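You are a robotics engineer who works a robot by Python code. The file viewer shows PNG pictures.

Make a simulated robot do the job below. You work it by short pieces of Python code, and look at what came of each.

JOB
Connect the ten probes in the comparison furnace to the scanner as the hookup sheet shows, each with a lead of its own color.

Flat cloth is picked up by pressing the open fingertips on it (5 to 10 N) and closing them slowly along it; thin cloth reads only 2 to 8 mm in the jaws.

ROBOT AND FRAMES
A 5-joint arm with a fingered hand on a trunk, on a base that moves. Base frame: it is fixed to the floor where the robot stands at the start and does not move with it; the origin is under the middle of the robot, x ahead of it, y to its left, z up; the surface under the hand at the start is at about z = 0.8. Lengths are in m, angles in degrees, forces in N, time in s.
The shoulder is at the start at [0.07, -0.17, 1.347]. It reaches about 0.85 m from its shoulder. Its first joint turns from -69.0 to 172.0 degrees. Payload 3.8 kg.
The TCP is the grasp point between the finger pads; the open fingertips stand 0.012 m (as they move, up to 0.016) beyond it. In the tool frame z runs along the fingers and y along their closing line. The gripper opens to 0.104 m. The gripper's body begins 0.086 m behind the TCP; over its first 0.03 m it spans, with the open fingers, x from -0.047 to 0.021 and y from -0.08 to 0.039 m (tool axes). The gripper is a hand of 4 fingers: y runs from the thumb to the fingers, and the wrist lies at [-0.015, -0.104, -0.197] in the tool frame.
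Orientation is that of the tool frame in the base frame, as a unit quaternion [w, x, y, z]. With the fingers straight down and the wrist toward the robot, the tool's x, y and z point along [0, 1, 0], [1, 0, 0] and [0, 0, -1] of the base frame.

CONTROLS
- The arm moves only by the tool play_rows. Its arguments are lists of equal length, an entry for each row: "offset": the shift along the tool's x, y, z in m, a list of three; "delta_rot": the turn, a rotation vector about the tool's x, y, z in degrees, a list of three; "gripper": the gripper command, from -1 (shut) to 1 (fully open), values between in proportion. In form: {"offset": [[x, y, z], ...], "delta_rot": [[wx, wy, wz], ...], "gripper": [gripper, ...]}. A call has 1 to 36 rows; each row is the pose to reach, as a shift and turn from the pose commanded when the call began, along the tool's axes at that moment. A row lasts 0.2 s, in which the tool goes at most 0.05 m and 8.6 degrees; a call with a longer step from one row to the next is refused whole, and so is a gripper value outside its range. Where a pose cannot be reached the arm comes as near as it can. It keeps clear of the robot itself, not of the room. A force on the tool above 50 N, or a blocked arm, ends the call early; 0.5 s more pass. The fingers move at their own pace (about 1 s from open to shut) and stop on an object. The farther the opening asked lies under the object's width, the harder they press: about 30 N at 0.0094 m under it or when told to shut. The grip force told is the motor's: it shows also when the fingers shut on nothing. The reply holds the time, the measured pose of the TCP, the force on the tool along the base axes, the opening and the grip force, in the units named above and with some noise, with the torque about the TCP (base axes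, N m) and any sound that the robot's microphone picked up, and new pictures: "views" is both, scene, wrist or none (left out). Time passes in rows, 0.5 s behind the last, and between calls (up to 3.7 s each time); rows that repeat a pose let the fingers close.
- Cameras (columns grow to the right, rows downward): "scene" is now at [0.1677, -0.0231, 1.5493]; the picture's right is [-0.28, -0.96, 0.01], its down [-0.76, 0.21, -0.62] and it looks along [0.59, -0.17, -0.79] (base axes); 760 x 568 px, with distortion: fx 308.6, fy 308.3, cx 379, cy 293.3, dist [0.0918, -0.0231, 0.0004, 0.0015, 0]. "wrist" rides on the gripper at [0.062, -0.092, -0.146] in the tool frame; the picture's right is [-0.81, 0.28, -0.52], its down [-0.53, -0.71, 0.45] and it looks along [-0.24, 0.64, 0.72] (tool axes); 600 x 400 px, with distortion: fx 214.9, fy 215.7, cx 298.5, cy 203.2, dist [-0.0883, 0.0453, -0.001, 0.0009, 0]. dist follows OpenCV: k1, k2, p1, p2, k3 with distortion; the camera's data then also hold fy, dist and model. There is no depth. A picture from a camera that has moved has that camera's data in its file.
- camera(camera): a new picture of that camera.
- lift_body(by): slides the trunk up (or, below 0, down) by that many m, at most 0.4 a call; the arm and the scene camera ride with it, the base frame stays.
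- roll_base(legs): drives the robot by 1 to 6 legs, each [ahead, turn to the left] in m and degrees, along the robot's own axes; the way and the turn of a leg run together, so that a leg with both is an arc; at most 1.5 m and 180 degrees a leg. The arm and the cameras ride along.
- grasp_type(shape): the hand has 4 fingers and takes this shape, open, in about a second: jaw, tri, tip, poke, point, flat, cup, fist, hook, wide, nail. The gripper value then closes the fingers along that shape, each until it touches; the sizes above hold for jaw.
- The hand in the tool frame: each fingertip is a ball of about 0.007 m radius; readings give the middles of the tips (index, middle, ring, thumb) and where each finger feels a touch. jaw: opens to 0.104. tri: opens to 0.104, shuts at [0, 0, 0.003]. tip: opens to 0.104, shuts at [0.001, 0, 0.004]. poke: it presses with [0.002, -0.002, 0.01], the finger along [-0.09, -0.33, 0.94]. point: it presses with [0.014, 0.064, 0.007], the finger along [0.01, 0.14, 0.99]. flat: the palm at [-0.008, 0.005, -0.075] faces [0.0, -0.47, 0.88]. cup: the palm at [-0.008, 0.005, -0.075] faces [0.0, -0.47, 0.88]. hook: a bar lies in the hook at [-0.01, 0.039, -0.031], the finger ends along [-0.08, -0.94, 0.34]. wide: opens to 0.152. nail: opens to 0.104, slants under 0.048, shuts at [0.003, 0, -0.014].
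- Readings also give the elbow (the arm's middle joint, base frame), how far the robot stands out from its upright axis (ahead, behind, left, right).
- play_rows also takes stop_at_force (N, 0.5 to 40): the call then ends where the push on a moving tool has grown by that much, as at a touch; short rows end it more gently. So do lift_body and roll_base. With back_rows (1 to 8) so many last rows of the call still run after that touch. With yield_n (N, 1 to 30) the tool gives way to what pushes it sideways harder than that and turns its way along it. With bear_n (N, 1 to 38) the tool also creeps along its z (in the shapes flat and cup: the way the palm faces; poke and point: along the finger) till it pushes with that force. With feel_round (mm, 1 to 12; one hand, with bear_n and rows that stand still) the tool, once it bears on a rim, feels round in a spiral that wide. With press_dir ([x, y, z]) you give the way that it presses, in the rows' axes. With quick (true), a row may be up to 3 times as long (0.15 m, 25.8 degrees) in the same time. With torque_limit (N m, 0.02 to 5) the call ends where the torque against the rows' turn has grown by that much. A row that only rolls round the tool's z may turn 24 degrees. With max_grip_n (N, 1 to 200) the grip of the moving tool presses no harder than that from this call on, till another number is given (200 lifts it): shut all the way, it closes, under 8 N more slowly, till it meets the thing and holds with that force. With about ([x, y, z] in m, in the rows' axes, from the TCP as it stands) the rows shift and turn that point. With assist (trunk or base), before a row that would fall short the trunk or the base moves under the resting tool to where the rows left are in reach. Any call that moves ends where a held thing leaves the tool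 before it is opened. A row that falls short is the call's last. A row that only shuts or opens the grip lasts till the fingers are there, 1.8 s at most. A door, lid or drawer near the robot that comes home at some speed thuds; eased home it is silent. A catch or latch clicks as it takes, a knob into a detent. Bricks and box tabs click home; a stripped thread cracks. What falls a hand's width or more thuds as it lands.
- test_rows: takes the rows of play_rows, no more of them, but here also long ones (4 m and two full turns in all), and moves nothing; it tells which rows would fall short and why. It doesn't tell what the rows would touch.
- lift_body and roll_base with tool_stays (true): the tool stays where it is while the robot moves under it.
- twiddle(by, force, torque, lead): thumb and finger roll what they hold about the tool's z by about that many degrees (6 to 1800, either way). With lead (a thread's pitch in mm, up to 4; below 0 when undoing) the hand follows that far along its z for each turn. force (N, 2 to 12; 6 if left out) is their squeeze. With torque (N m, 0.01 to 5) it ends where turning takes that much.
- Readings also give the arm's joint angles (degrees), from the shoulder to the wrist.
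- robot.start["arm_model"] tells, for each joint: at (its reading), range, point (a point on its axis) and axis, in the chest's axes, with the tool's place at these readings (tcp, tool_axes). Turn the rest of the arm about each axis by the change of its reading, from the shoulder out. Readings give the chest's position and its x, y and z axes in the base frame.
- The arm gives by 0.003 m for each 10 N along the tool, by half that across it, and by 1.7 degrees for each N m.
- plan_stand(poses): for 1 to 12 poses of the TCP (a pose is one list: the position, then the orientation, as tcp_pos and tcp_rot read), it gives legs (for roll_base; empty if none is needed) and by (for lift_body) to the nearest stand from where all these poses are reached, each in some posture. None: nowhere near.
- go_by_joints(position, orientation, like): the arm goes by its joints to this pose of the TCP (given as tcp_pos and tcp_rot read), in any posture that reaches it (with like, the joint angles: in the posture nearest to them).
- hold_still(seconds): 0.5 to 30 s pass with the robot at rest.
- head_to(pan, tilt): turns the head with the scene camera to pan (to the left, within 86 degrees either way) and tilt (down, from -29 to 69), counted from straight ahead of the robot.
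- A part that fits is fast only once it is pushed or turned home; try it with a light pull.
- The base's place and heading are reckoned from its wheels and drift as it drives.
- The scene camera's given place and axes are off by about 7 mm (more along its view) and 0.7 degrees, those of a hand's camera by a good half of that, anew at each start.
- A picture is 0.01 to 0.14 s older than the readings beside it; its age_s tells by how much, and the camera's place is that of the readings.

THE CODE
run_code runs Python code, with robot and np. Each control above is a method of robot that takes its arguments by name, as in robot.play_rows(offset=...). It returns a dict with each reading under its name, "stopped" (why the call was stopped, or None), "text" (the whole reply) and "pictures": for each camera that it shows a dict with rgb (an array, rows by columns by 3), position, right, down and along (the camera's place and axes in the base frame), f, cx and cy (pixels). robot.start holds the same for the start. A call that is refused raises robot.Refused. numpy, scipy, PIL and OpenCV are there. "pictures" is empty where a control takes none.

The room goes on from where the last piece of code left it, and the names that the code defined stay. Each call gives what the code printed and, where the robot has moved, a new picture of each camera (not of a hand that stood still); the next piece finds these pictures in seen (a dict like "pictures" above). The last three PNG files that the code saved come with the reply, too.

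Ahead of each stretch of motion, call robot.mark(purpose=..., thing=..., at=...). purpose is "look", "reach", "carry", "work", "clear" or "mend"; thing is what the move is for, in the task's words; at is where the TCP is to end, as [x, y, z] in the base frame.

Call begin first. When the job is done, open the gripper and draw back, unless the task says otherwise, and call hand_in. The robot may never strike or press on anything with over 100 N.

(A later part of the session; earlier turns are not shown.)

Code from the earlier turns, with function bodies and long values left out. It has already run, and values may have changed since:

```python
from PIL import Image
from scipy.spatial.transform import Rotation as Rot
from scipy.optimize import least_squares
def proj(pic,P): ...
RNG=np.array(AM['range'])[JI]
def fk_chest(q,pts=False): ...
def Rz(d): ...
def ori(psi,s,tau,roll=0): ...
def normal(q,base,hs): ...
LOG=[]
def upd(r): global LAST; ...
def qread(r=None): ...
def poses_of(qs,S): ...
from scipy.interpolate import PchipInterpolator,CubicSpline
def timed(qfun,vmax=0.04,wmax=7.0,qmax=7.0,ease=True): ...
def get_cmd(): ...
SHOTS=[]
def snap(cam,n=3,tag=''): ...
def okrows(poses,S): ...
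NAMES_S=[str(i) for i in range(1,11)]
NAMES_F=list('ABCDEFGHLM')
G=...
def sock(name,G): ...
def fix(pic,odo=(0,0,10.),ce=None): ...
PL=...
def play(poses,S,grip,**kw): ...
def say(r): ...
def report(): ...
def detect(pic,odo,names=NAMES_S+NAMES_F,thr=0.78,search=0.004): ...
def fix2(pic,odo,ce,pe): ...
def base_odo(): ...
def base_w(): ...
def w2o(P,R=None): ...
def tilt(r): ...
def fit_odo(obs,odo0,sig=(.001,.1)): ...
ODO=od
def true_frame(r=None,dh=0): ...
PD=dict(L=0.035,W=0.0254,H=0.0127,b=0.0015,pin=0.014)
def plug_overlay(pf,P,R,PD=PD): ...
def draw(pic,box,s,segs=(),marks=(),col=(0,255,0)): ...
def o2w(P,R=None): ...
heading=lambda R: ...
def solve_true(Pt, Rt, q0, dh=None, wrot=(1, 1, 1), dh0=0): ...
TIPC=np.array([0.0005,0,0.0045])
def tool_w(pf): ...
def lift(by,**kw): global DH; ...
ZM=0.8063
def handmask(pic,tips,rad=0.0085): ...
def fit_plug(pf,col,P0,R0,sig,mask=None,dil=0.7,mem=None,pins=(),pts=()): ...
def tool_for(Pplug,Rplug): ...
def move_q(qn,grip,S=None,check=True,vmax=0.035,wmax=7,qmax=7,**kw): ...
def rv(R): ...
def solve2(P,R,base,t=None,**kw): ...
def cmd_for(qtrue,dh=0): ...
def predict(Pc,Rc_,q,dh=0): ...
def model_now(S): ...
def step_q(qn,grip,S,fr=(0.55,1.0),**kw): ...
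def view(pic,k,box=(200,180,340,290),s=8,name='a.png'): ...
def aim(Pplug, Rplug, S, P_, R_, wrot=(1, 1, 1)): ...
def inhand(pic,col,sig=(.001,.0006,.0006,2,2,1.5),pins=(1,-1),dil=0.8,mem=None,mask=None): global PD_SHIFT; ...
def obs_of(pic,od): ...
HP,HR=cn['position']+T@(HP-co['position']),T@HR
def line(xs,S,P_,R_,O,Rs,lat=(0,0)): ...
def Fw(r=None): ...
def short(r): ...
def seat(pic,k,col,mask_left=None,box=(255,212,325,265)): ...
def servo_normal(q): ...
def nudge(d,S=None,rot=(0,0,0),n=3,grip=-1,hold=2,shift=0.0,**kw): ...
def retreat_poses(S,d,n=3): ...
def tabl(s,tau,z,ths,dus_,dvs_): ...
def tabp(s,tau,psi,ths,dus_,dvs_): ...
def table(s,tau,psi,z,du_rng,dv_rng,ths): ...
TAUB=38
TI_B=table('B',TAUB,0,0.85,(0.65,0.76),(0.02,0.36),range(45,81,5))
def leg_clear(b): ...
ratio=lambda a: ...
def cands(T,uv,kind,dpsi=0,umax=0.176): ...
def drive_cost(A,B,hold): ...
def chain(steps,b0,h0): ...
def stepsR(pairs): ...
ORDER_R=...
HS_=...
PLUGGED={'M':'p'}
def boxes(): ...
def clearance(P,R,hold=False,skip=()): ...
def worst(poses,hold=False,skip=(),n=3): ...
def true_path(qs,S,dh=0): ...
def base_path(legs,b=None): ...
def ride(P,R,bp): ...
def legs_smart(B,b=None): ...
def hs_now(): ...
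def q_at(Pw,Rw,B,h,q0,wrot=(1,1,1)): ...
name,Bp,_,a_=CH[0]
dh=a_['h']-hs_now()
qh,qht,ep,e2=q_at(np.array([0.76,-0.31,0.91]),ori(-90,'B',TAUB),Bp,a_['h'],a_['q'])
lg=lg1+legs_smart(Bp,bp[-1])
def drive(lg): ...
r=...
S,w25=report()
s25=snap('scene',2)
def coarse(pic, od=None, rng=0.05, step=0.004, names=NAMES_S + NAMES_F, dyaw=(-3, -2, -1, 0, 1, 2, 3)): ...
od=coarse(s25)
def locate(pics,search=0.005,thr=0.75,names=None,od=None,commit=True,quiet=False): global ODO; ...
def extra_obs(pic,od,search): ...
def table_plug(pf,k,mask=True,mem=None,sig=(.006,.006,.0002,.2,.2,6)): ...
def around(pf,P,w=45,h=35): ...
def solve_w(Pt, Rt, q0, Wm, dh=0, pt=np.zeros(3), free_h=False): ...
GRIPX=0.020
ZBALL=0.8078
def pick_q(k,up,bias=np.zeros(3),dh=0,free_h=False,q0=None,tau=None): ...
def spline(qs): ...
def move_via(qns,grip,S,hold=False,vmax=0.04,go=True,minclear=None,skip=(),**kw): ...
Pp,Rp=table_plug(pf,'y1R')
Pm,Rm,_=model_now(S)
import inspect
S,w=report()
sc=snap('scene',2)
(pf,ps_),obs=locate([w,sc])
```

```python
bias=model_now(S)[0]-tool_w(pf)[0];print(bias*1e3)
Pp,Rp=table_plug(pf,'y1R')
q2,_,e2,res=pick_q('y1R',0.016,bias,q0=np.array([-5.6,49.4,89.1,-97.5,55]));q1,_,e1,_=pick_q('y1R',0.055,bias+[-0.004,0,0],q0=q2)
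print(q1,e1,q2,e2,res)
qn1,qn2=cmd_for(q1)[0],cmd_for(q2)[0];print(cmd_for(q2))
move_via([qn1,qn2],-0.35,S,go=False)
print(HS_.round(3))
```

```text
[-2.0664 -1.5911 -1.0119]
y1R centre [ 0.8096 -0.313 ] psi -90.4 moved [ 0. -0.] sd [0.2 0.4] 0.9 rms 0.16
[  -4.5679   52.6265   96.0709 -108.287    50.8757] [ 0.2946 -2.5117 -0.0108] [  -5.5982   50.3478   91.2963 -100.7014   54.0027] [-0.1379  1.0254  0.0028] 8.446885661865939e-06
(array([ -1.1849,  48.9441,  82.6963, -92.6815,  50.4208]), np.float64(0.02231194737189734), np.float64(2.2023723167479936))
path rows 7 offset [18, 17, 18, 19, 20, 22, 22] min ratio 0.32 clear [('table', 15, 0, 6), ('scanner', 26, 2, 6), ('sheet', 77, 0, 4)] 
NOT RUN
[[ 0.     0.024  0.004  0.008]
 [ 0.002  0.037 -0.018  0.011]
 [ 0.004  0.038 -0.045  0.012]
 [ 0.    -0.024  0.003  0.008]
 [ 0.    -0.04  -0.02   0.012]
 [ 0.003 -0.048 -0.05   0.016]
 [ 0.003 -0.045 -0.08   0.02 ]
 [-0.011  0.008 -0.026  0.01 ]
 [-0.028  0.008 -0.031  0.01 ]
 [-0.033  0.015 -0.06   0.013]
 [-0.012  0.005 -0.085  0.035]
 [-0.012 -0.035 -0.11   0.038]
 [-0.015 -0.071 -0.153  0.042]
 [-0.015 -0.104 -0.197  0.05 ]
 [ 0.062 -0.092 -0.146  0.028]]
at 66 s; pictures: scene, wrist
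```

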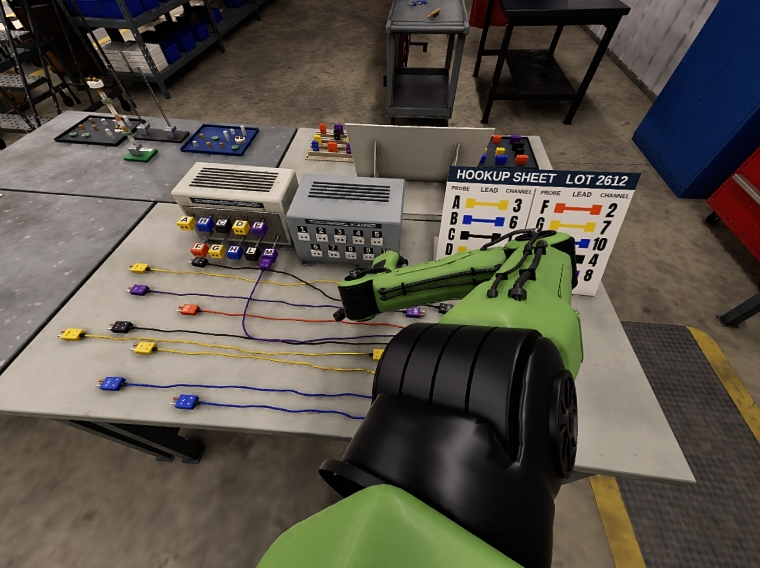

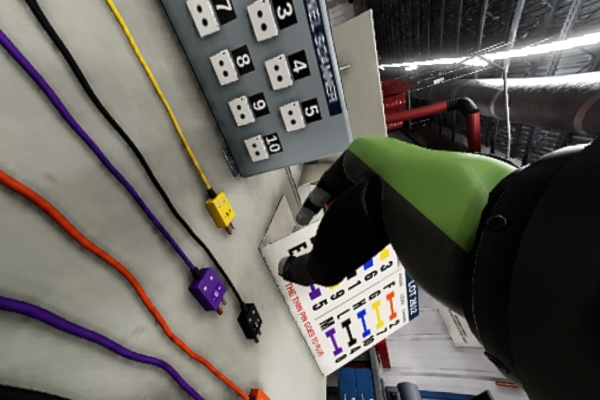

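```python
q0_,_,e0,_=pick_q('y1R',0.0,bias,q0=q2);print(cmd_for(q0_)[1])
robot.mark(purpose='reach',thing='scanner plug of the yellow lead for probe D',at=w2o(np.array([*PL['y1R'][:2],0.811])).tolist())
r=move_via([qn1,qn2],-0.35,S)
S,w=report();(pf,),obs=locate([w]);P_,R_=tool_w(pf);print(P_,(model_now(S)[0]-P_)*1e3)
Pp,Rp=table_plug(pf,'y1R')
Image.fromarray(draw(w,around(pf,Pp,70,55),8,plug_overlay(pf,Pp,Rp))).save('a.png')
print('tip centre in plug frame',Rp.T@(P_+R_@TIPC-Pp)*1e3)
```

```text
0.02366195430404333
path rows 7 offset [18, 17, 18, 19, 20, 22, 22] min ratio 0.32 clear [('table', 15, 0, 6), ('scanner', 26, 2, 6), ('sheet', 77, 0, 4)] 
t 68.1 F [-0.1  0.7  0.7] now [-0.1  0.7  0.7] T [0.0, -0.01, 0.03] tilt [2.24 0.01] w 0.0351 0.0 [  -5.    50.    90.7 -100.2   53.4] []
cmd [ 0.7129 -0.4688  0.8259] q [ -1.2  49.   82.8 -92.8  50.4] res [ 0.   0.1 -0.1] | cmd-true mm [-0.7 17.8  0.5] deg [ 0.62 -1.34  1.47] dq [-3.8  1.   7.9 -7.4  3. ] n [-0.23 -0.78  0.59]
locate n 4 rms 0.09 pe [[-0.0, 0.0, 0.9, -0.1, -0.1, -0.0]]
[ 0.8061 -0.3057  0.8266] [-1.3119 -4.5142  0.5523]
y1R centre [ 0.8092 -0.3126] psi -90.4 moved [-0.4  0.3] sd [0.4 0.4] 0.9 rms 0.26
tip centre in plug frame [-22.1573  -3.2413  16.255 ]
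at 68 s; pictures: scene, wrist, a.png
```

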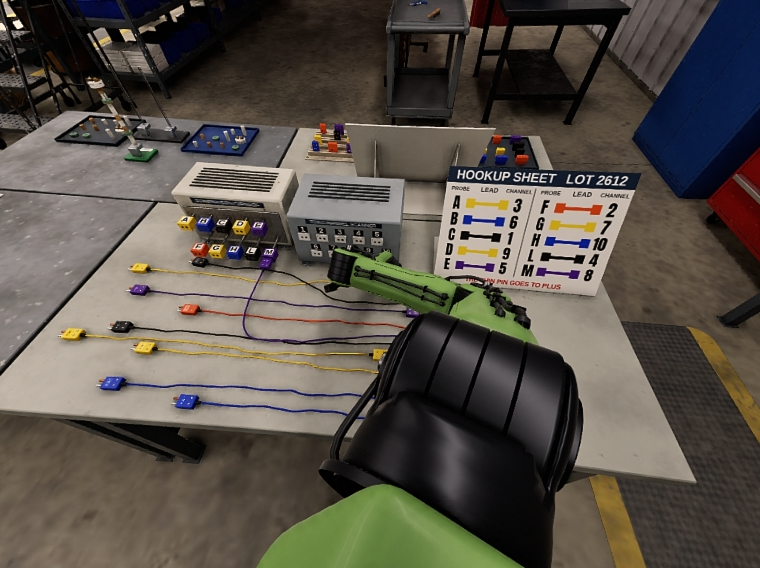

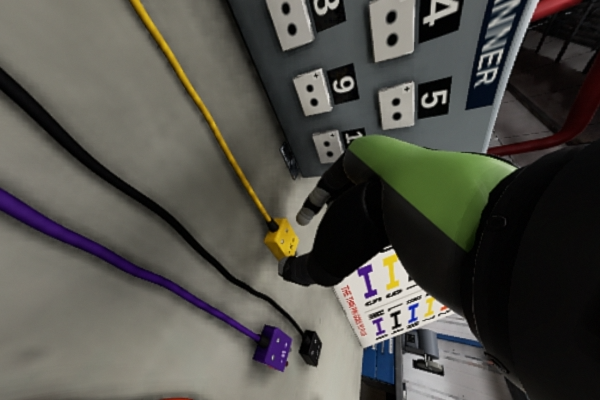

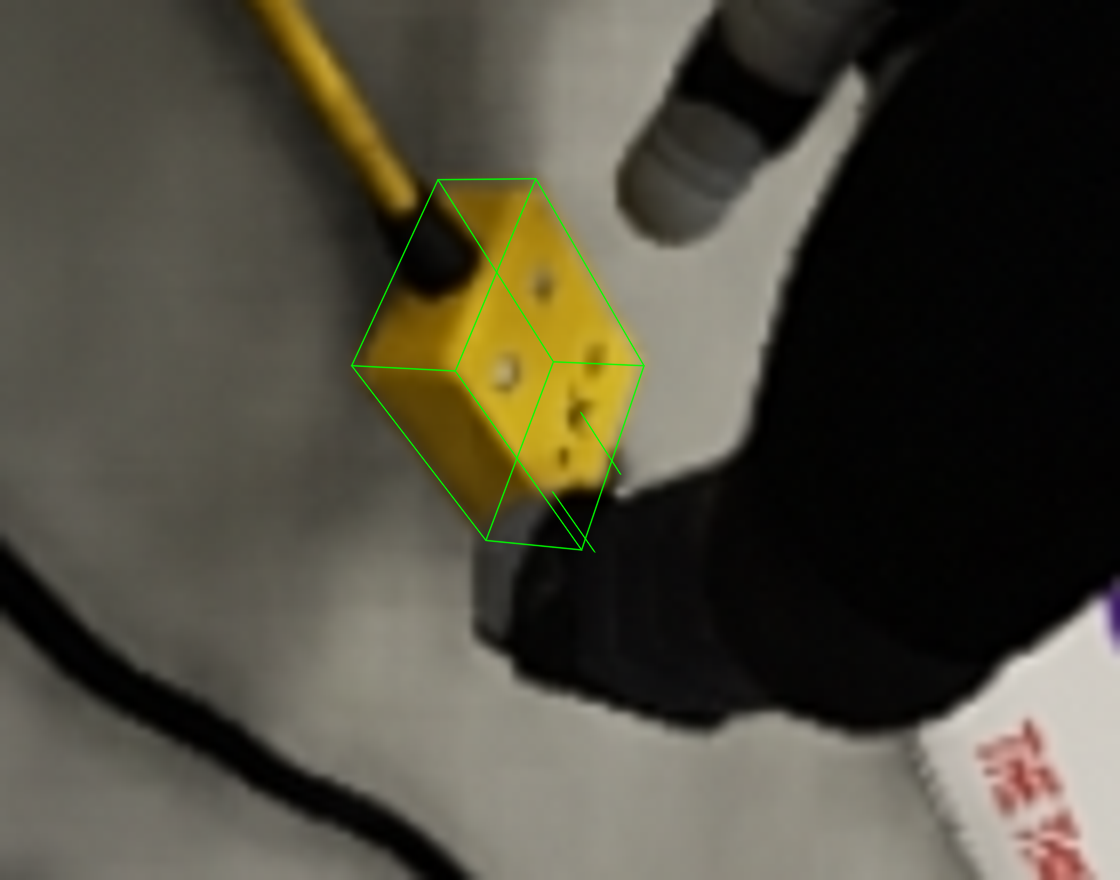

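```python
def descend(k,S,pf,grip=-0.35):
    P_,R_=tool_w(pf);bias=model_now(S)[0]-P_
    qa,_,_,_=pick_q(k,0.007,bias);qb,_,e,_=pick_q(k,0.0,bias,q0=qa)
    ps=poses_of([cmd_for(qa)[0],cmd_for(qb)[0]],S);f=okrows(ps,S);print('turn err',e.round(1),'offset %.0f'%(cmd_for(qb)[1]*1e3),f or '')
    if f: return None
    r=play(ps,S,grip);short(r);return r
r=descend('y1R',S,pf)
S,w=report();(pf,),obs=locate([w]);P_,R_=tool_w(pf);print(P_,(model_now(S)[0]-P_)*1e3)
Pp0,Rp0=Pp,Rp;Pp,Rp=table_plug(pf,'y1R')
Image.fromarray(draw(w,around(pf,Pp,70,55),8,plug_overlay(pf,Pp,Rp))).save('a.png')
print('tip centre in plug frame',Rp.T@(P_+R_@TIPC-Pp)*1e3,Rp0.T@(P_+R_@TIPC-Pp0)*1e3)
```

```text
turn err [-0.3  2.1  0. ] offset 24 
t 69.0 F [0.2 1.1 2.6] now [0.2 1.1 2.6] T [0.02, -0.11, 0.02] tilt [2.2 0. ] w 0.0352 0.1 [ -5.8  49.5  88.8 -96.6  54.7] []
cmd [ 0.7157 -0.4702  0.8111] q [ -1.6  48.3  80.7 -89.2  51.2] res [-0. -0.  0.] | cmd-true mm [ 1.8 20.   0. ] deg [ 0.82 -1.07  1.78] dq [-4.2  1.2  8.1 -7.4  3.5] n [-0.22 -0.76  0.62]
locate n 2 rms 0.01 pe [[0.0, 0.0, 1.1, 0.0, -0.0, -0.0]]
[ 0.8082 -0.3064  0.8122] [ 0.4061 -1.7517  1.3919]
y1R centre [ 0.8083 -0.313 ] psi -91.7 moved [-0.9 -0.4] sd [0.4 0.6] 1.2 rms 0.33
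tip centre in plug frame [-21.88    -0.363    1.8624] [-21.477   -1.1631   1.8064]
at 69 s; pictures: scene, wrist, a.png
```

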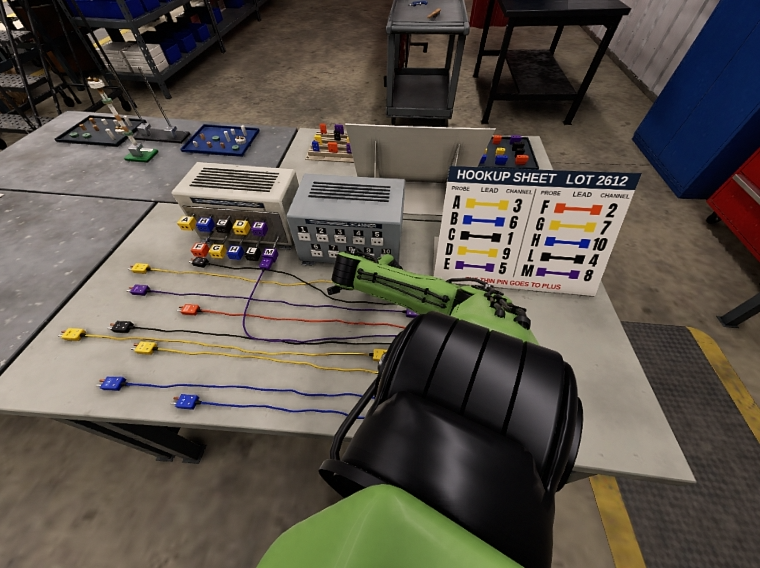

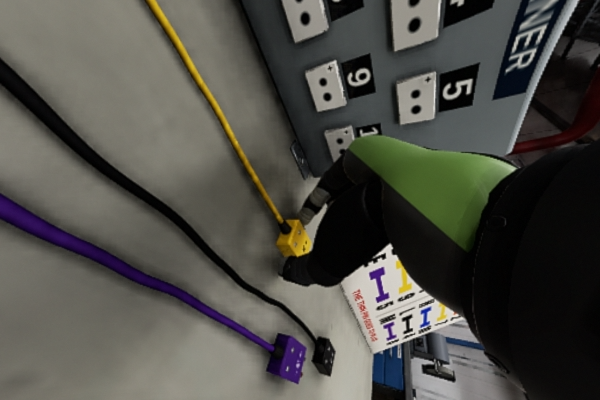

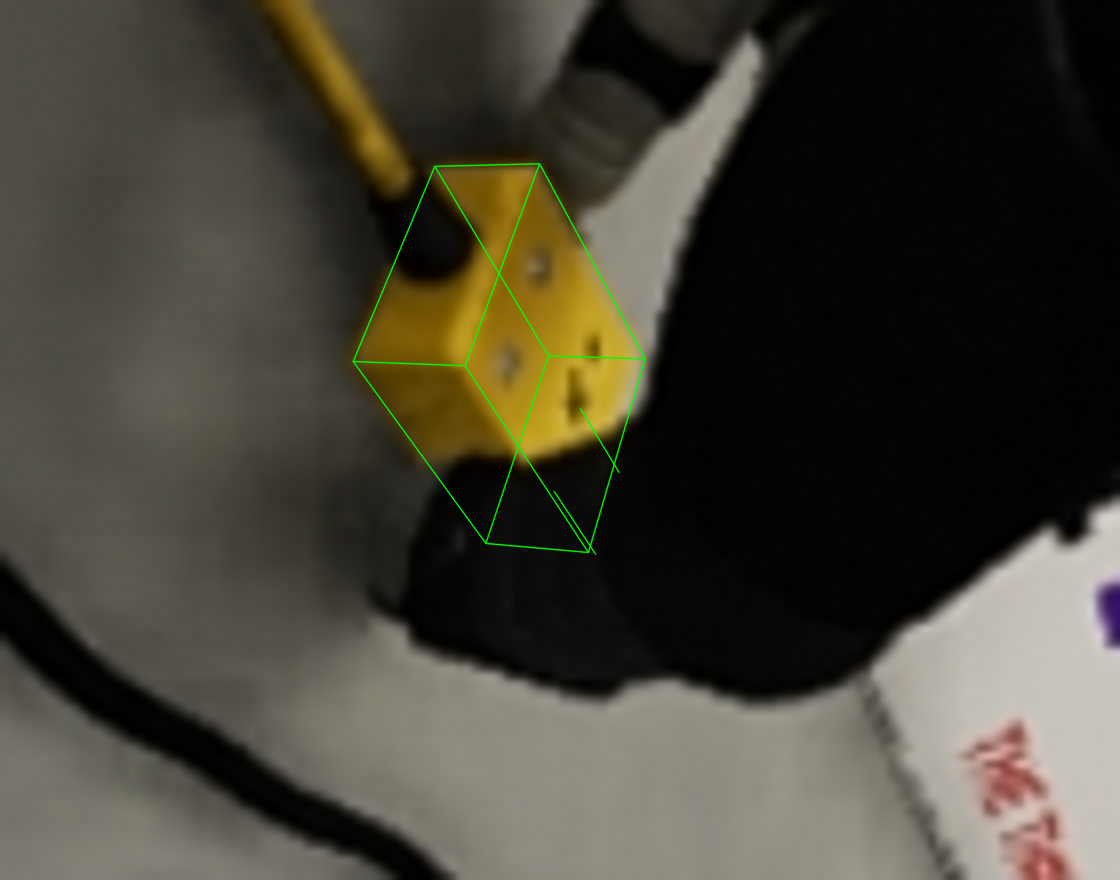

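```python
Ppre,Rpre=(Pp+Pp0)/2,Rp0
r=play([(S['P'],S['R'])],S,-1);say(r)
S,w=report();(pf,),obs=locate([w]);P_,R_=tool_w(pf);print(P_,(model_now(S)[0]-P_)*1e3)
Pp,Rp=table_plug(pf,'y1R')
HP,HR=R_.T@(Pp-P_),R_.T@Rp;print(HP*1e3,Rot.from_matrix(HR).as_rotvec(degrees=True),HR)
print('pre',R_.T@(Ppre-P_)*1e3)
Image.fromarray(draw(w,around(pf,Pp,70,55),8,plug_overlay(pf,Pp,Rp))).save('a.png')
print('tip centre in plug frame',Rp.T@(P_+R_@TIPC-Pp)*1e3)
```

```text
clock: 69.7 | tcp_pos: [0.7162, -0.493, 0.8121] | wrist_force: [1.9, 0.7, 3.8] | mean force: [0.8, 0.74, 3.11] | ft_torque: [-0.04, -0.07, 0.04] | grip_width: 0.0232 | finger_force: 0.1 | fingertips: [[0.0001, 0.0207, 0.0038], [-0.0093, -0.0037, -0.0481], [-0.0247, -0.0067, -0.0555], [0.0005, -0.0187, 0.0032]] | touch: [[0.0021, 0.0211, 0.0102], -, -, [0.0006, -0.0156, 0.007]] | joint angles: [-5.9, 49.6, 0.0, 88.7, 0.0, -96.6, 54.7] | joints allow a turn about the tool's z of: [0.0, 0.0] | robot x, y, heading: [0.0259, -0.3798, 54.9] | chest position: [0.0682, -0.4093, 1.2733] | stops so far: 7
cmd [ 0.7155 -0.4701  0.8111] q [ -1.6  48.3  80.7 -89.3  51.2] res [-0. -0.  0.] | cmd-true mm [ 0.  21.6  0.4] deg [ 0.87 -0.96  1.79] dq [-4.3  1.3  8.  -7.3  3.5] n [-0.22 -0.76  0.62]
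locate n 2 rms 0.01 pe [[-0.0, 0.0, 1.2, -0.0, -0.0, -0.0]]
[ 0.8085 -0.3074  0.812 ] [-1.5861 -0.9127  1.5587]
y1R centre [ 0.8103 -0.3145] psi -96.8 moved [ 2.  -1.5] sd [0.4 0.6] 1.4 rms 0.36
[-16.6819   0.4148  18.8801] [   6.7305 -144.3085   -1.6477] [[-0.8099 -0.0778 -0.5814]
 [-0.091   0.9958 -0.0064]
 [ 0.5794  0.0477 -0.8136]]
pre [-15.4117   0.6039  17.8947]
tip centre in plug frame [-22.2105  -2.4358   1.7138]
at 70 s; pictures: scene, wrist, a.png
```

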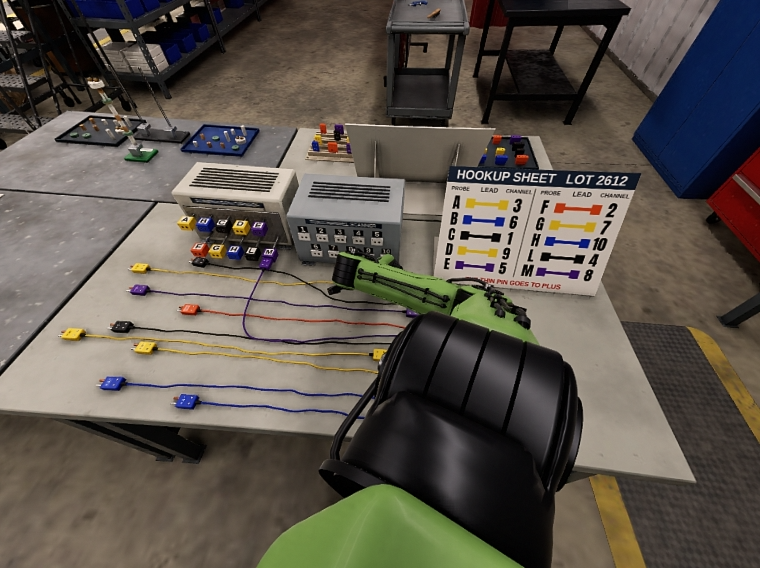

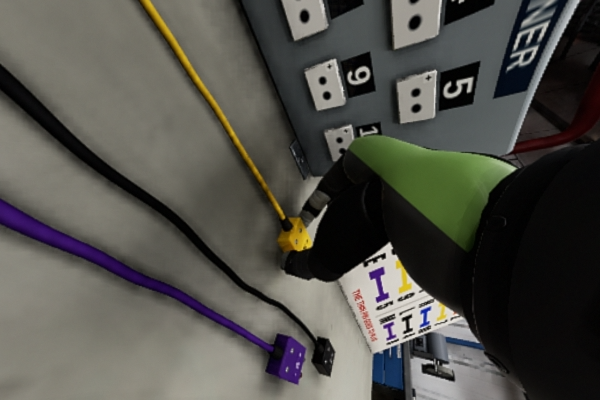

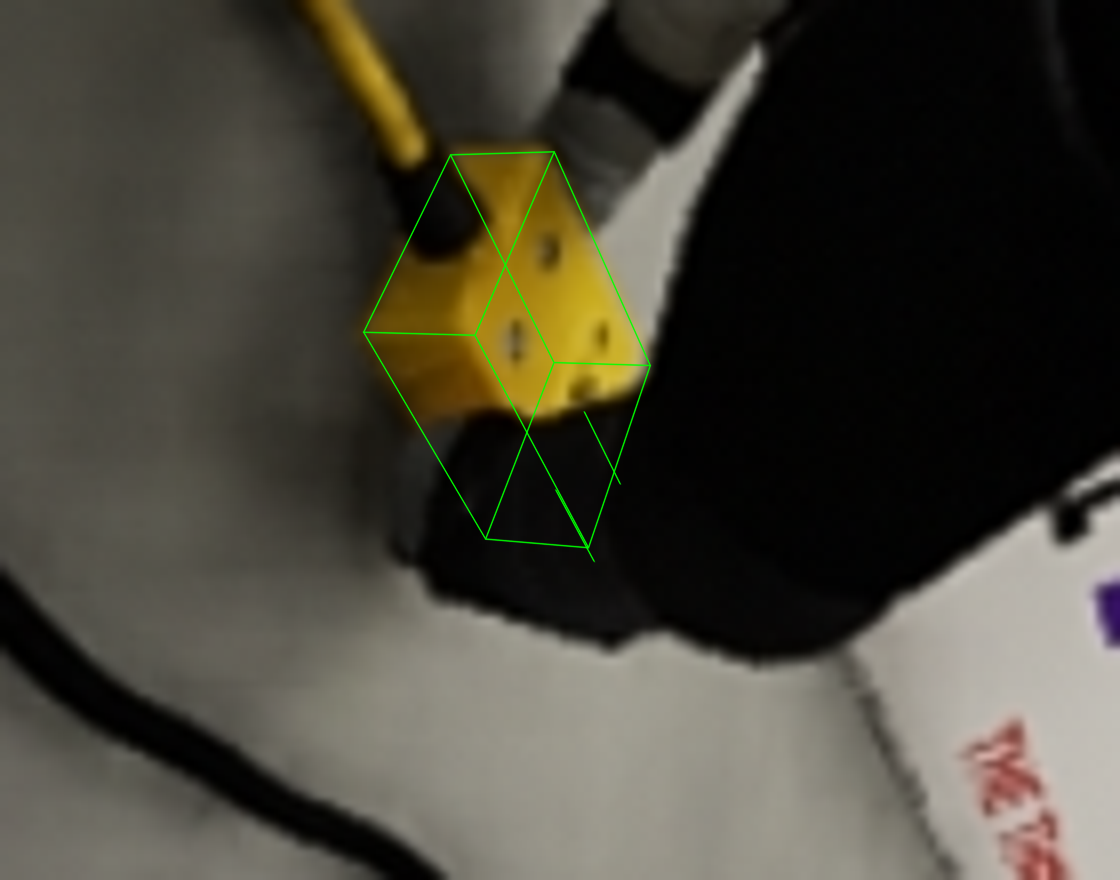

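```python
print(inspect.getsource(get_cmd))
x=robot.camera(camera='wrist');print([k for k in x.keys()]);print(x['text'][:1200])
for L in LOG[-60:]:
    if L.get('finger_force',0)>1 or 'touch' in L and any(isinstance(t,list) for t in L['touch']): print(L['clock'],L['grip_width'],L['finger_force'],L['fingertips'][0],L['fingertips'][3],L['touch'])
```

```text
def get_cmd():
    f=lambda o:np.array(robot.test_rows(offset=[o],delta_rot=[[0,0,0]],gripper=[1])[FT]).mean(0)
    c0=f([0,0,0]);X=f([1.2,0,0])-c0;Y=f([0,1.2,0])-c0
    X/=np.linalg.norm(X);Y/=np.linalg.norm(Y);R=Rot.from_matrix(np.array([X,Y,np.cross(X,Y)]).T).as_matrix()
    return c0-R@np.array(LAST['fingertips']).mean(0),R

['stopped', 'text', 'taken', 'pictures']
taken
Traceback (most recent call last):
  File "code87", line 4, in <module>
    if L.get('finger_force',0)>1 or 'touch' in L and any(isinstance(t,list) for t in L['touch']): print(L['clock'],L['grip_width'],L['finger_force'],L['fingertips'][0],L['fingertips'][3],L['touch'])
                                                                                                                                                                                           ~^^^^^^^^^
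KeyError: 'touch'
at 70 s; pictures: none, as the robot has not moved
```

```python
for L in LOG[-60:]:
    if L.get('finger_force',0)>1 or 'touch' in L: print(L['clock'],L['grip_width'],L['finger_force'],L['fingertips'][0],L['fingertips'][3],L.get('touch'))
```

```text
17.8 0.0258 13.1 [0.0022, 0.0068, 0.0007] [0.0006, -0.009, -0.0015] None
22.2 0.0175 29.7 [0.0001, 0.0159, 0.0047] [-0.0001, -0.0178, 0.0033] [[0.0001, 0.0118, 0.0048], None, None, [-0.0001, -0.0124, 0.0024]]
23.3 0.0175 30.0 [0.0001, 0.0159, 0.0047] [-0.0001, -0.0178, 0.0033] [[-0.0004, 0.0118, 0.0049], None, None, [-0.0002, -0.0131, 0.0024]]
25.5 0.0175 30.0 [0.0001, 0.0159, 0.0047] [-0.0001, -0.0178, 0.0033] [[0.0005, 0.0115, 0.0041], None, None, [0.0003, -0.0127, 0.004]]
29.3 0.0175 29.7 [0.0001, 0.0159, 0.0047] [0.0008, -0.0182, 0.0029] [[-0.0002, 0.0121, 0.0031], None, None, [-0.0003, -0.0128, 0.0033]]
31.2 0.0175 29.9 [0.0001, 0.0159, 0.0047] [0.0008, -0.0182, 0.0029] [[-0.0002, 0.012, 0.0047], None, None, [0.0001, -0.0131, 0.0034]]
32.5 0.0175 29.5 [0.0001, 0.0159, 0.0047] [0.0008, -0.0182, 0.0029] [[0.0002, 0.0121, 0.0036], None, None, [-0.0001, -0.0131, 0.0025]]
33.7 0.0175 30.7 [0.0001, 0.0159, 0.0047] [0.0008, -0.0182, 0.0029] [[0.0003, 0.0122, 0.0037], None, None, [-0.0002, -0.0124, 0.0031]]
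36.4 0.0175 30.2 [0.0001, 0.0159, 0.0047] [0.0008, -0.0182, 0.0029] [[0.0001, 0.0117, 0.0041], None, None, [0.0001, -0.0132, 0.0031]]
39.0 0.0175 30.2 [0.0001, 0.0159, 0.0047] [0.0008, -0.0182, 0.0029] [[-0.0001, 0.0122, 0.0044], None, None, [0.0, -0.013, 0.0038]]
41.3 0.0172 30.3 [0.0001, 0.0159, 0.0047] [0.0013, -0.017, 0.0018] [[0.0, 0.0127, 0.0042], None, None, [0.0007, -0.0126, 0.0024]]
42.5 0.0167 29.9 [0.0001, 0.0159, 0.0047] [0.0013, -0.017, 0.0018] [[0.0, 0.0129, 0.0035], None, None, [0.0007, -0.0124, 0.0014]]
44.4 0.0167 29.8 [0.0001, 0.0159, 0.0047] [0.0013, -0.017, 0.0018] [[0.0006, 0.0126, 0.004], None, None, [0.0012, -0.0116, 0.0017]]
46.4 0.0176 29.6 [0.0003, 0.0153, 0.0043] [0.0, -0.0174, 0.0031] [[0.0007, 0.0114, 0.0033], None, None, [-0.0004, -0.013, 0.0018]]
47.1 0.0172 29.6 [0.0003, 0.0153, 0.0043] [0.0, -0.0174, 0.0031] [[0.0009, 0.0133, 0.0045], None, None, [-0.0003, -0.0134, 0.0025]]
48.2 0.0173 29.9 [0.0003, 0.016, 0.0041] [-0.0012, -0.0172, 0.0024] [[-0.0001, 0.0131, 0.0038], None, None, [-0.0007, -0.0119, 0.0024]]
49.5 0.0176 29.7 [0.0003, 0.0165, 0.0042] [-0.0037, -0.0158, 0.0013] [[0.0002, 0.0127, 0.0034], None, None, [-0.0035, -0.012, 0.0025]]
51.2 0.0177 30.4 [0.0003, 0.0165, 0.0042] [-0.0037, -0.0158, 0.0013] [[-0.0007, 0.0125, 0.0038], None, None, [-0.0022, -0.0117, 0.0023]]
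52.1 0.0177 30.1 [0.0002, 0.0165, 0.004] [0.0007, -0.0172, 0.003] [[0.0003, 0.0129, 0.004], None, None, [0.0003, -0.0123, 0.0018]]
69.0 0.0352 0.1 [0.0004, 0.0242, 0.0036] [0.0001, -0.0253, 0.0032] [[0.0029, 0.026, 0.0113], None, None, [0.0043, -0.029, 0.0119]]
69.7 0.0232 0.1 [0.0001, 0.0207, 0.0038] [0.0005, -0.0187, 0.0032] [[0.0021, 0.0211, 0.0102], None, None, [0.0006, -0.0156, 0.007]]
at 70 s; pictures: none, as the robot has not moved
```

```python
def shift_poses(S,d,n=1,hold=0):
    Pm,Rm,qm=model_now(S);q0_=cmd_for(qm)[0];Pq,Rq0=poses_of([q0_],S)[0];dP,dR=S['P']-Pq,S['R']@Rq0.T;ps=[];q=qm
    for t in np.linspace(0,1,n+1)[1:]:
        q,_,_,e2=solve_true(Pm+np.array(d)*t,Rm,q,dh=0);P,R=poses_of([cmd_for(q)[0]],S)[0];ps.append((P+dP,dR@R))
    return ps+[ps[-1]]*hold
ps=shift_poses(S,[0,0,0.0013],1,1);print(okrows(ps,S))
r=play(ps,S,-1);say(r)
```

```text
None
clock: 70.6 | tcp_pos: [0.715, -0.4941, 0.814] | wrist_force: [-0.7, -3.0, 8.6] | ft_torque: [-0.06, -0.15, -0.09] | grip_width: 0.0175 | finger_force: 16.8 | fingertips: [[0.0027, 0.0179, 0.0036], [-0.0087, -0.0036, -0.0531], [-0.0252, -0.007, -0.0617], [0.0, -0.016, 0.0029]] | touch: [[0.0045, 0.0147, 0.0072], -, -, [-0.0004, -0.0108, 0.0023]] | joint angles: [-5.9, 49.8, 0.0, 88.8, 0.0, -96.9, 54.7] | joints allow a turn about the tool's z of: [0.0, 0.0] | robot x, y, heading: [0.0259, -0.3798, 54.9] | chest position: [0.0677, -0.4096, 1.2735] | stops so far: 7
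at 71 s; pictures: scene, wrist
```

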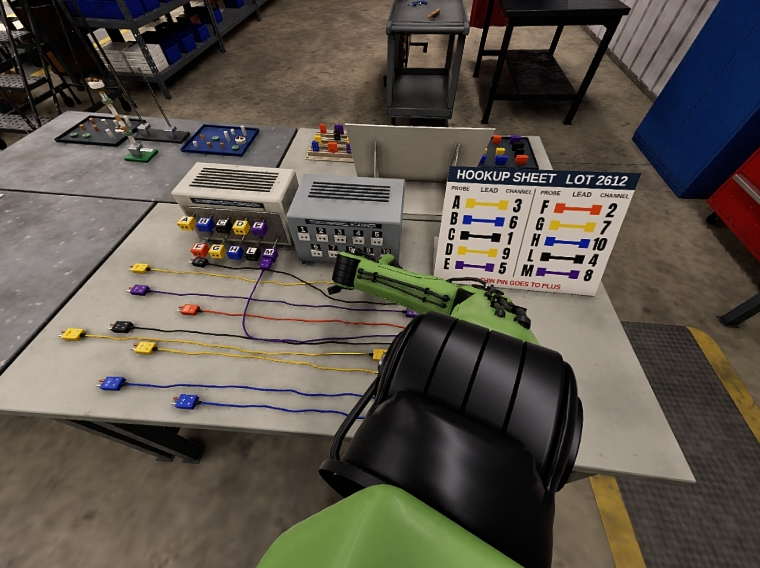

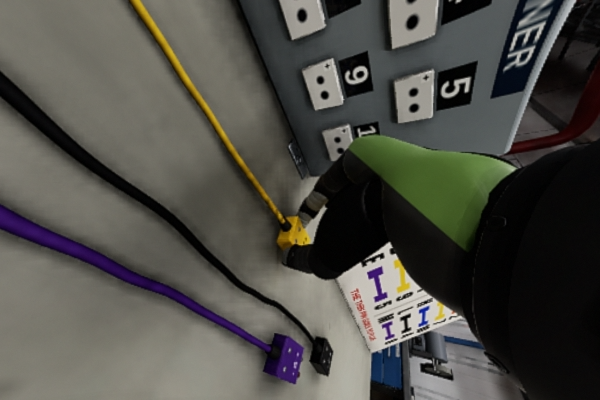

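```python
S,w=report();(pf,),obs=locate([w]);P_,R_=tool_w(pf)
HP,HR=R_.T@(Ppre-P_),R_.T@Rpre
print(ORDER_R)
CH=chain(stepsR([(None,'9')]+ORDER_R[1:]),base_w(),hs_now())
cs=cands(TI_B,sock('9',G)[0][:2]-[0.029,0],'insB')
for b,c,a_ in sorted(cs,key=lambda x:x[1]+drive_cost(base_w()[None],x[0][None],True)[0,0]+14*abs(x[2]['h']-hs_now()))[:12]: print(b.round(3),'%.1f e %.0f h %.3f ru %.1f ratio %.2f m %.0f'%(c,a_['ep']*1e3,a_['h'],a_['ru'],ratio(a_),a_['m']),a_['q'].round(),a_['qn'].round())
print(RNG)
```

```text
cmd [ 0.7159 -0.4702  0.812 ] q [ -1.5  48.3  80.8 -89.4  51.1] res [-0.  -0.2  0.1] | cmd-true mm [ 0.2 22.9 -1.6] deg [ 0.97 -0.75  1.82] dq [-4.4  1.5  8.  -7.5  3.6] n [-0.22 -0.76  0.62]
locate n 2 rms 0.01 pe [[-0.0, -0.0, -0.3, -0.0, 0.0, 0.0]]
[('y1R', '9'), ('y2R', '7'), ('p2R', '8'), ('b1R', '10'), ('b2R', '6'), ('p1R', '5'), ('k1R', '4'), ('oR', '2'), ('k2R', '1'), ('y3R', '3')]
9    [ 0.155 -0.297 45.   ] cost 5.1 e 3 h 1.104 ru 2.6 ratio 0.15 [-37. 121. 111. -17.  63.]
y2R  [-0.039 -0.581 92.   ] cost 0.8 e 20 h 1.273 ru 0.0 ratio 0.38 [   5.   48.   72. -105.   61.]
7    [ 0.155 -0.297 55.   ] cost 0.5 e 7 h 1.125 ru 1.1 ratio 0.23 [-42. 122. 109. -24.  71.]
p2R  [ 0.165 -0.295 63.   ] cost 0.4 e 18 h 1.276 ru 2.0 ratio 0.35 [ -58.   58.  126. -102.   94.]
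8    [ 0.13  -0.347 55.   ] cost 1.3 e 10 h 1.117 ru 1.6 ratio 0.23 [-42. 122. 104. -19.  71.]
b1R  [-0.13  -0.741 92.   ] cost 0.8 e 20 h 1.273 ru 0.0 ratio 0.38 [   5.   48.   72. -105.   61.]
10   [ 0.155 -0.422 50.   ] cost 0.4 e 6 h 1.093 ru 1.3 ratio 0.24 [-40. 128. 110. -21.  74.]
b2R  [-0.066 -0.666 85.   ] cost 0.9 e 20 h 1.349 ru 1.7 ratio 0.43 [ -35.   42.  105. -105.   86.]
6    [ 0.155 -0.297 60.   ] cost 0.0 e 10 h 1.136 ru 0.8 ratio 0.28 [-45. 123. 107. -27.  75.]
p1R  [ 0.131 -0.375 72.   ] cost 0.1 e 18 h 1.291 ru 1.0 ratio 0.39 [ -25.   49.  106. -105.   69.]
5    [ 0.13  -0.372 45.   ] cost 1.6 e 7 h 1.037 ru 1.9 ratio 0.27 [-36. 136. 104.  -9.  78.]
k1R  [ 0.154 -0.342 58.   ] cost 0.0 e 17 h 1.256 ru 0.9 ratio 0.37 [ -25.   53.  113. -105.   64.]
4    [ 0.155 -0.347 50.   ] cost 0.4 e 6 h 1.093 ru 1.3 ratio 0.24 [-40. 128. 110. -21.  74.]
oR   [ 0.156 -0.354 57.   ] cost 0.0 e 18 h 1.258 ru 1.5 ratio 0.34 [ -47.   61.  125. -102.   80.]
2    [ 0.155 -0.347 65.   ] cost 0.3 e 11 h 1.161 ru 0.8 ratio 0.25 [-46. 116. 105. -29.  72.]
k2R  [ 0.136 -0.384 86.   ] cost 1.1 e 21 h 1.341 ru 1.9 ratio 0.42 [ -46.   42.  111. -104.   93.]
1    [ 0.155 -0.272 60.   ] cost 0.0 e 10 h 1.136 ru 0.8 ratio 0.28 [-45. 123. 107. -27.  75.]
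y3R  [ 0.056 -0.466 85.   ] cost 1.1 e 21 h 1.341 ru 1.9 ratio 0.42 [ -46.   42.  111. -104.   93.]
3    [ 0.155 -0.322 55.   ] cost 0.5 e 7 h 1.125 ru 1.1 ratio 0.23 [-42. 122. 109. -24.  71.]
[ 0.155 -0.297 45.   ] 5.1 e 3 h 1.104 ru 2.6 ratio 0.15 m 26 [-37. 121. 111. -17.  63.] [-37. 115. 104. -10.  59.]
[ 0.13  -0.297 45.   ] 6.0 e 6 h 1.090 ru 3.0 ratio 0.16 m 24 [-37. 123. 105. -12.  65.] [-37. 117.  99.  -4.  61.]
[ 0.13  -0.322 45.   ] 3.5 e 7 h 1.064 ru 2.4 ratio 0.21 m 18 [-37. 129. 105. -11.  72.] [-36. 123. 100.  -4.  67.]
[ 0.155 -0.272 45.   ] 8.6 e 3 h 1.130 ru 3.7 ratio 0.11 m 28 [-38. 114. 110. -17.  56.] [-38. 109. 103.  -9.  53.]
[ 0.155 -0.272 55.   ] 10.9 e 11 h 1.252 ru 4.2 ratio 0.10 m 28 [-38.  84. 102. -17.  32.] [-39.  82.  94.  -8.  33.]
[ 0.155 -0.272 60.   ] 9.6 e 18 h 1.323 ru 2.7 ratio 0.21 m 30 [-36.  68.  93. -12.  19.] [-36.  68.  85.  -3.  22.]
[ 0.13  -0.322 50.   ] 6.3 e 7 h 1.128 ru 2.9 ratio 0.14 m 27 [-39. 116. 105. -16.  61.] [-39. 111.  99.  -8.  58.]
[ 0.13  -0.297 50.   ] 11.1 e 7 h 1.152 ru 4.4 ratio 0.09 m 27 [-39. 109. 104. -15.  54.] [-39. 105.  97.  -7.  52.]
[ 0.155 -0.297 50.   ] 8.5 e 4 h 1.163 ru 3.5 ratio 0.09 m 27 [-39. 106. 109. -20.  52.] [-39. 102. 102. -12.  49.]
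[ 0.13  -0.297 65.   ] 12.7 e 24 h 1.345 ru 2.6 ratio 0.25 m 32 [-34.  65.  84.  -8.  19.] [-34.  65.  76.   1.  21.]
[ 0.13  -0.297 60.   ] 13.8 e 17 h 1.273 ru 4.0 ratio 0.12 m 28 [-38.  80.  95. -14.  31.] [-38.  79.  87.  -5.  32.]
[ 0.155 -0.272 50.   ] 13.2 e 6 h 1.190 ru 5.6 ratio 0.07 m 27 [-39.  99. 108. -18.  44.] [-39.  96. 100. -10.  43.]
[[ -66.  170.]
 [ -23.  147.]
 [   2.  144.]
 [-115.  115.]
 [-172.  172.]]
at 71 s; pictures: scene, wrist
```

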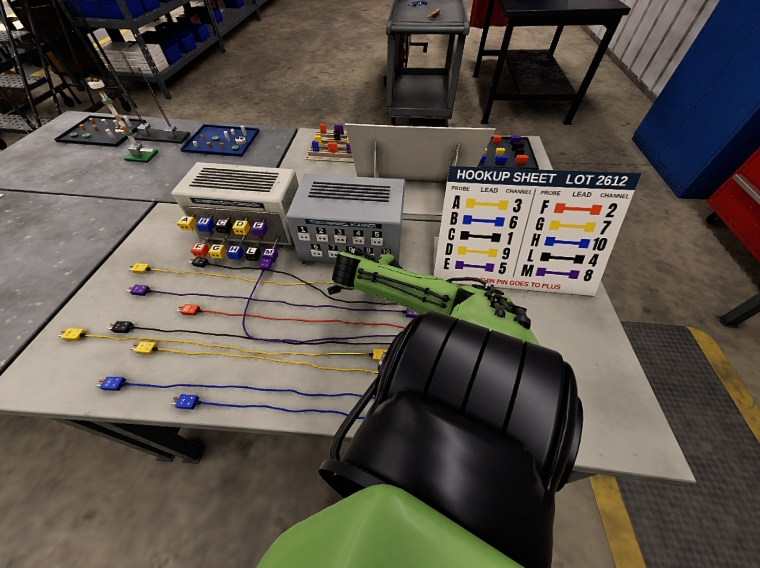

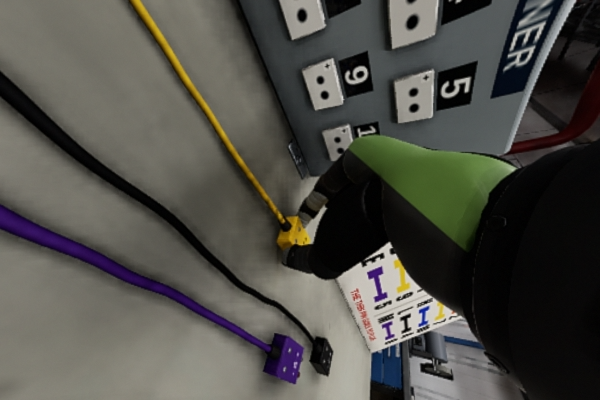

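```python
b0=base_w();O,Rs=sock('9',G)
def ins_sol(nm,B,s='B',back=0.008):
    O,Rs=sock(nm,G);Pt,Rt=tool_for(O-Rs[:,0]*back,Rs)
    so=solve2(Pt,Rt,B,margin=3,hmax=1.47);return so
for L in (0,0.03,-0.03,0.06):
  for th in (42,46,50,54,58):
    B=np.array([b0[0]+L*np.cos(np.radians(th)),b0[1]+L*np.sin(np.radians(th)),th])
    for a_ in ins_sol('9',B): print(L,B.round(3),'e %.0f h %.3f ru %.1f ratio %.2f m %.0f'%(a_['ep']*1e3,a_['h'],a_['ru'],ratio(a_),a_['m']),a_['q'].round())
```

```text
0 [ 0.111 -0.337 46.   ] e 10 h 1.058 ru 2.3 ratio 0.24 m 15 [-38. 132.  99.  -5.  77.]
0 [ 0.111 -0.337 50.   ] e 11 h 1.111 ru 2.7 ratio 0.18 m 25 [-41. 122.  99. -10.  70.]
0 [ 0.111 -0.337 54.   ] e 12 h 1.156 ru 3.7 ratio 0.12 m 24 [-42. 112.  99. -13.  62.]
0 [ 0.111 -0.337 58.   ] e 14 h 1.198 ru 6.7 ratio 0.06 m 24 [-42. 102.  97. -14.  54.]
0.03 [ 0.134 -0.317 42.   ] e 6 h 1.031 ru 2.2 ratio 0.25 m 10 [-35. 137. 103.  -5.  79.]
0.03 [ 0.132 -0.315 46.   ] e 7 h 1.094 ru 2.5 ratio 0.19 m 21 [-39. 126. 104. -11.  71.]
0.03 [ 0.131 -0.314 50.   ] e 8 h 1.143 ru 3.2 ratio 0.13 m 25 [-41. 115. 104. -14.  63.]
0.03 [ 0.129 -0.312 54.   ] e 10 h 1.187 ru 5.2 ratio 0.08 m 25 [-41. 104. 102. -15.  54.]
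0.03 [ 0.127 -0.311 58.   ] e 14 h 1.231 ru 8.1 ratio 0.05 m 25 [-41.  93.  99. -15.  46.]
-0.03 [ 0.091 -0.358 46.   ] e 13 h 1.014 ru 2.2 ratio 0.31 m 9 [-38. 138.  91.   3.  83.]
-0.03 [ 0.092 -0.36  50.   ] e 14 h 1.077 ru 2.5 ratio 0.24 m 18 [-41. 129.  94.  -5.  76.]
-0.03 [ 0.094 -0.361 54.   ] e 15 h 1.125 ru 3.0 ratio 0.17 m 24 [-42. 119.  95.  -9.  69.]
-0.03 [ 0.095 -0.362 58.   ] e 16 h 1.168 ru 4.2 ratio 0.11 m 23 [-43. 110.  95. -12.  62.]
0.06 [ 0.156 -0.297 42.   ] e 3 h 1.071 ru 2.4 ratio 0.19 m 16 [-36. 131. 109. -12.  73.]
0.06 [ 0.153 -0.294 46.   ] e 4 h 1.126 ru 2.8 ratio 0.14 m 27 [-39. 119. 109. -16.  64.]
0.06 [ 0.15  -0.291 50.   ] e 6 h 1.173 ru 4.1 ratio 0.09 m 25 [-41. 108. 107. -17.  55.]
0.06 [ 0.147 -0.288 54.   ] e 10 h 1.219 ru 6.6 ratio 0.06 m 25 [-41.  96. 104. -17.  46.]
0.06 [ 0.143 -0.286 58.   ] e 15 h 1.266 ru 4.7 ratio 0.09 m 26 [-40.  84.  98. -15.  36.]
at 71 s; pictures: none, as the robot has not moved
```

```python
STAND=[]
def loc(pics,search=0.005,thr=0.75,od=None,new=False,quiet=False):
    global ODO,STAND
    if new: STAND=[]
    names=[k for k in NAMES_S+NAMES_F if k not in PLUGGED]
    od=ODO.copy() if od is None else np.array(od,float);od0=od.copy()
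    old_=[o for grp in STAND for o in grp]
    for it in range(2):
        grp=[[(pic,k,uv) for k,uv,c,dx,dy in detect(pic,od,names,thr,search if it==0 else 0.003)]+list(extra_obs(pic,od,search if it==0 else 0.003)) for pic in pics]
        obs=old_+[o for g in grp for o in g]
        if len(obs)<2: print('loc: too few');return [fix(x,od0) for x in pics]
        od,pe,rms=fit_odo(obs,od0)
    used=[];[used.append(o[0]) for o in obs if not any(o[0] is x for x in used)]
    out=[fix2(x,od,None,pe[[i for i,y in enumerate(used) if y is x][0]]) if any(y is x for y in used) else fix(x,od) for x in pics]
    STAND+=[g for g in grp if g]
    sc_=[g for g in STAND if g[0][0]['cam']=='scene'][-2:];wr=[g for g in STAND if g[0][0]['cam']=='wrist'];wr=sorted(wr[:-2],key=len)[-1:]+wr[-2:];STAND=sc_+wr
    ODO=od
    if not quiet: print('loc',[''.join(str(o[1])+',' if isinstance(o[1],str) else '*' for o in g) for g in grp],'rms %.2f'%rms,'pe',np.round(pe[-len([g for g in grp if g]):]*[1e3,1e3,1e3,1,1,1],1).tolist() if any(grp) else '','base',base_w().round(3))
    return out
wA=[x for x in SHOTS if x['cam']=='wrist' and x['read']['clock']<67][-1];sA=[x for x in SHOTS if x['cam']=='scene'][-1]
wB=[x for x in SHOTS if x['cam']=='wrist' and 68<x['read']['clock']<68.5][-1]
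loc([sA,wA],search=0.02,new=True);pfB,=loc([wB]);pf,=loc([w]);P_,R_=tool_w(pf)
Ppre,Rpre=table_plug(pfB,'y1R');HP,HR=R_.T@(Ppre-P_),R_.T@Rpre;print(HP*1e3,HR)
b0=base_w()
for B in [(b0[0],b0[1],th) for th in (44,46,48,50,52)]+[(0.155,-0.397,55),(0.155,-0.372,50)]:
    for a_ in ins_sol('9',np.array(B)):
        n=a_['n'];wv=-n[0]*0.02*n[3:]/(n[3:]@n[3:])
        print(np.round(B,3),'e %.0f h %.3f ratio %.2f m %.0f'%(a_['ep']*1e3,a_['h'],ratio(a_),a_['m']),a_['q'].round(),'turn per 20mm',np.degrees(wv).round(1),n.round(2))
```

```text
loc ['1,2,3,4,5,6,7,8,9,A,D,E,F,G,', '3,4,5,7,8,9,10,'] rms 0.08 pe [[0.3, 0.5, -0.5, -0.0, 0.0, -0.0], [-0.3, -0.5, 2.0, 0.1, -0.1, 0.0]] base [ 0.114 -0.352 67.85 ]
loc ['4,5,9,10,'] rms 0.09 pe [[-1.1, -0.6, 1.0, -0.1, -0.0, -0.1]] base [ 0.113 -0.352 67.78 ]
loc ['5,9,'] rms 0.08 pe [[0.1, 0.5, -0.3, 0.1, -0.0, 0.0]] base [ 0.113 -0.351 67.783]
y1R centre [ 0.8096 -0.313 ] psi -90.3 moved [-0.7  1.5] sd [0.4 0.4] 0.9 rms 0.26
[-12.4589  -1.7573  17.2954] [[-0.8125 -0.0053 -0.583 ]
 [-0.0049  1.     -0.0023]
 [ 0.583   0.001  -0.8125]]
[ 0.113 -0.351 46.   ] e 10 h 1.038 ratio 0.27 m 12 [-37. 135.  97.  -3.  80.] turn per 20mm [-1.8  0.1 -1.2] [-0.49 -0.62  0.55 -0.21  0.01 -0.14]
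[ 0.113 -0.351 48.   ] e 11 h 1.069 ratio 0.23 m 17 [-39. 130.  98.  -6.  76.] turn per 20mm [-2.   0.4 -1.2] [-0.46 -0.6   0.61 -0.19  0.04 -0.11]
[ 0.113 -0.351 50.   ] e 11 h 1.096 ratio 0.20 m 21 [-40. 126.  99.  -8.  72.] turn per 20mm [-2.2  0.7 -1.1] [-0.43 -0.59  0.65 -0.17  0.05 -0.08]
[ 0.113 -0.351 52.   ] e 12 h 1.120 ratio 0.17 m 25 [-41. 121.  99. -10.  68.] turn per 20mm [-2.4  1.  -1. ] [-0.41 -0.59  0.68 -0.15  0.06 -0.06]
[ 0.155 -0.397 55.   ] e 8 h 1.132 ratio 0.22 m 23 [-43. 123. 107. -21.  73.] turn per 20mm [-1.1  0.6 -0.4] [-0.24 -0.57  0.76 -0.18  0.09 -0.07]
[ 0.155 -0.372 50.   ] e 7 h 1.099 ratio 0.24 m 18 [-40. 129. 108. -17.  76.] turn per 20mm [-1.3  0.5 -0.6] [-0.3  -0.6   0.71 -0.2   0.07 -0.09]
at 71 s; pictures: none, as the robot has not moved
```

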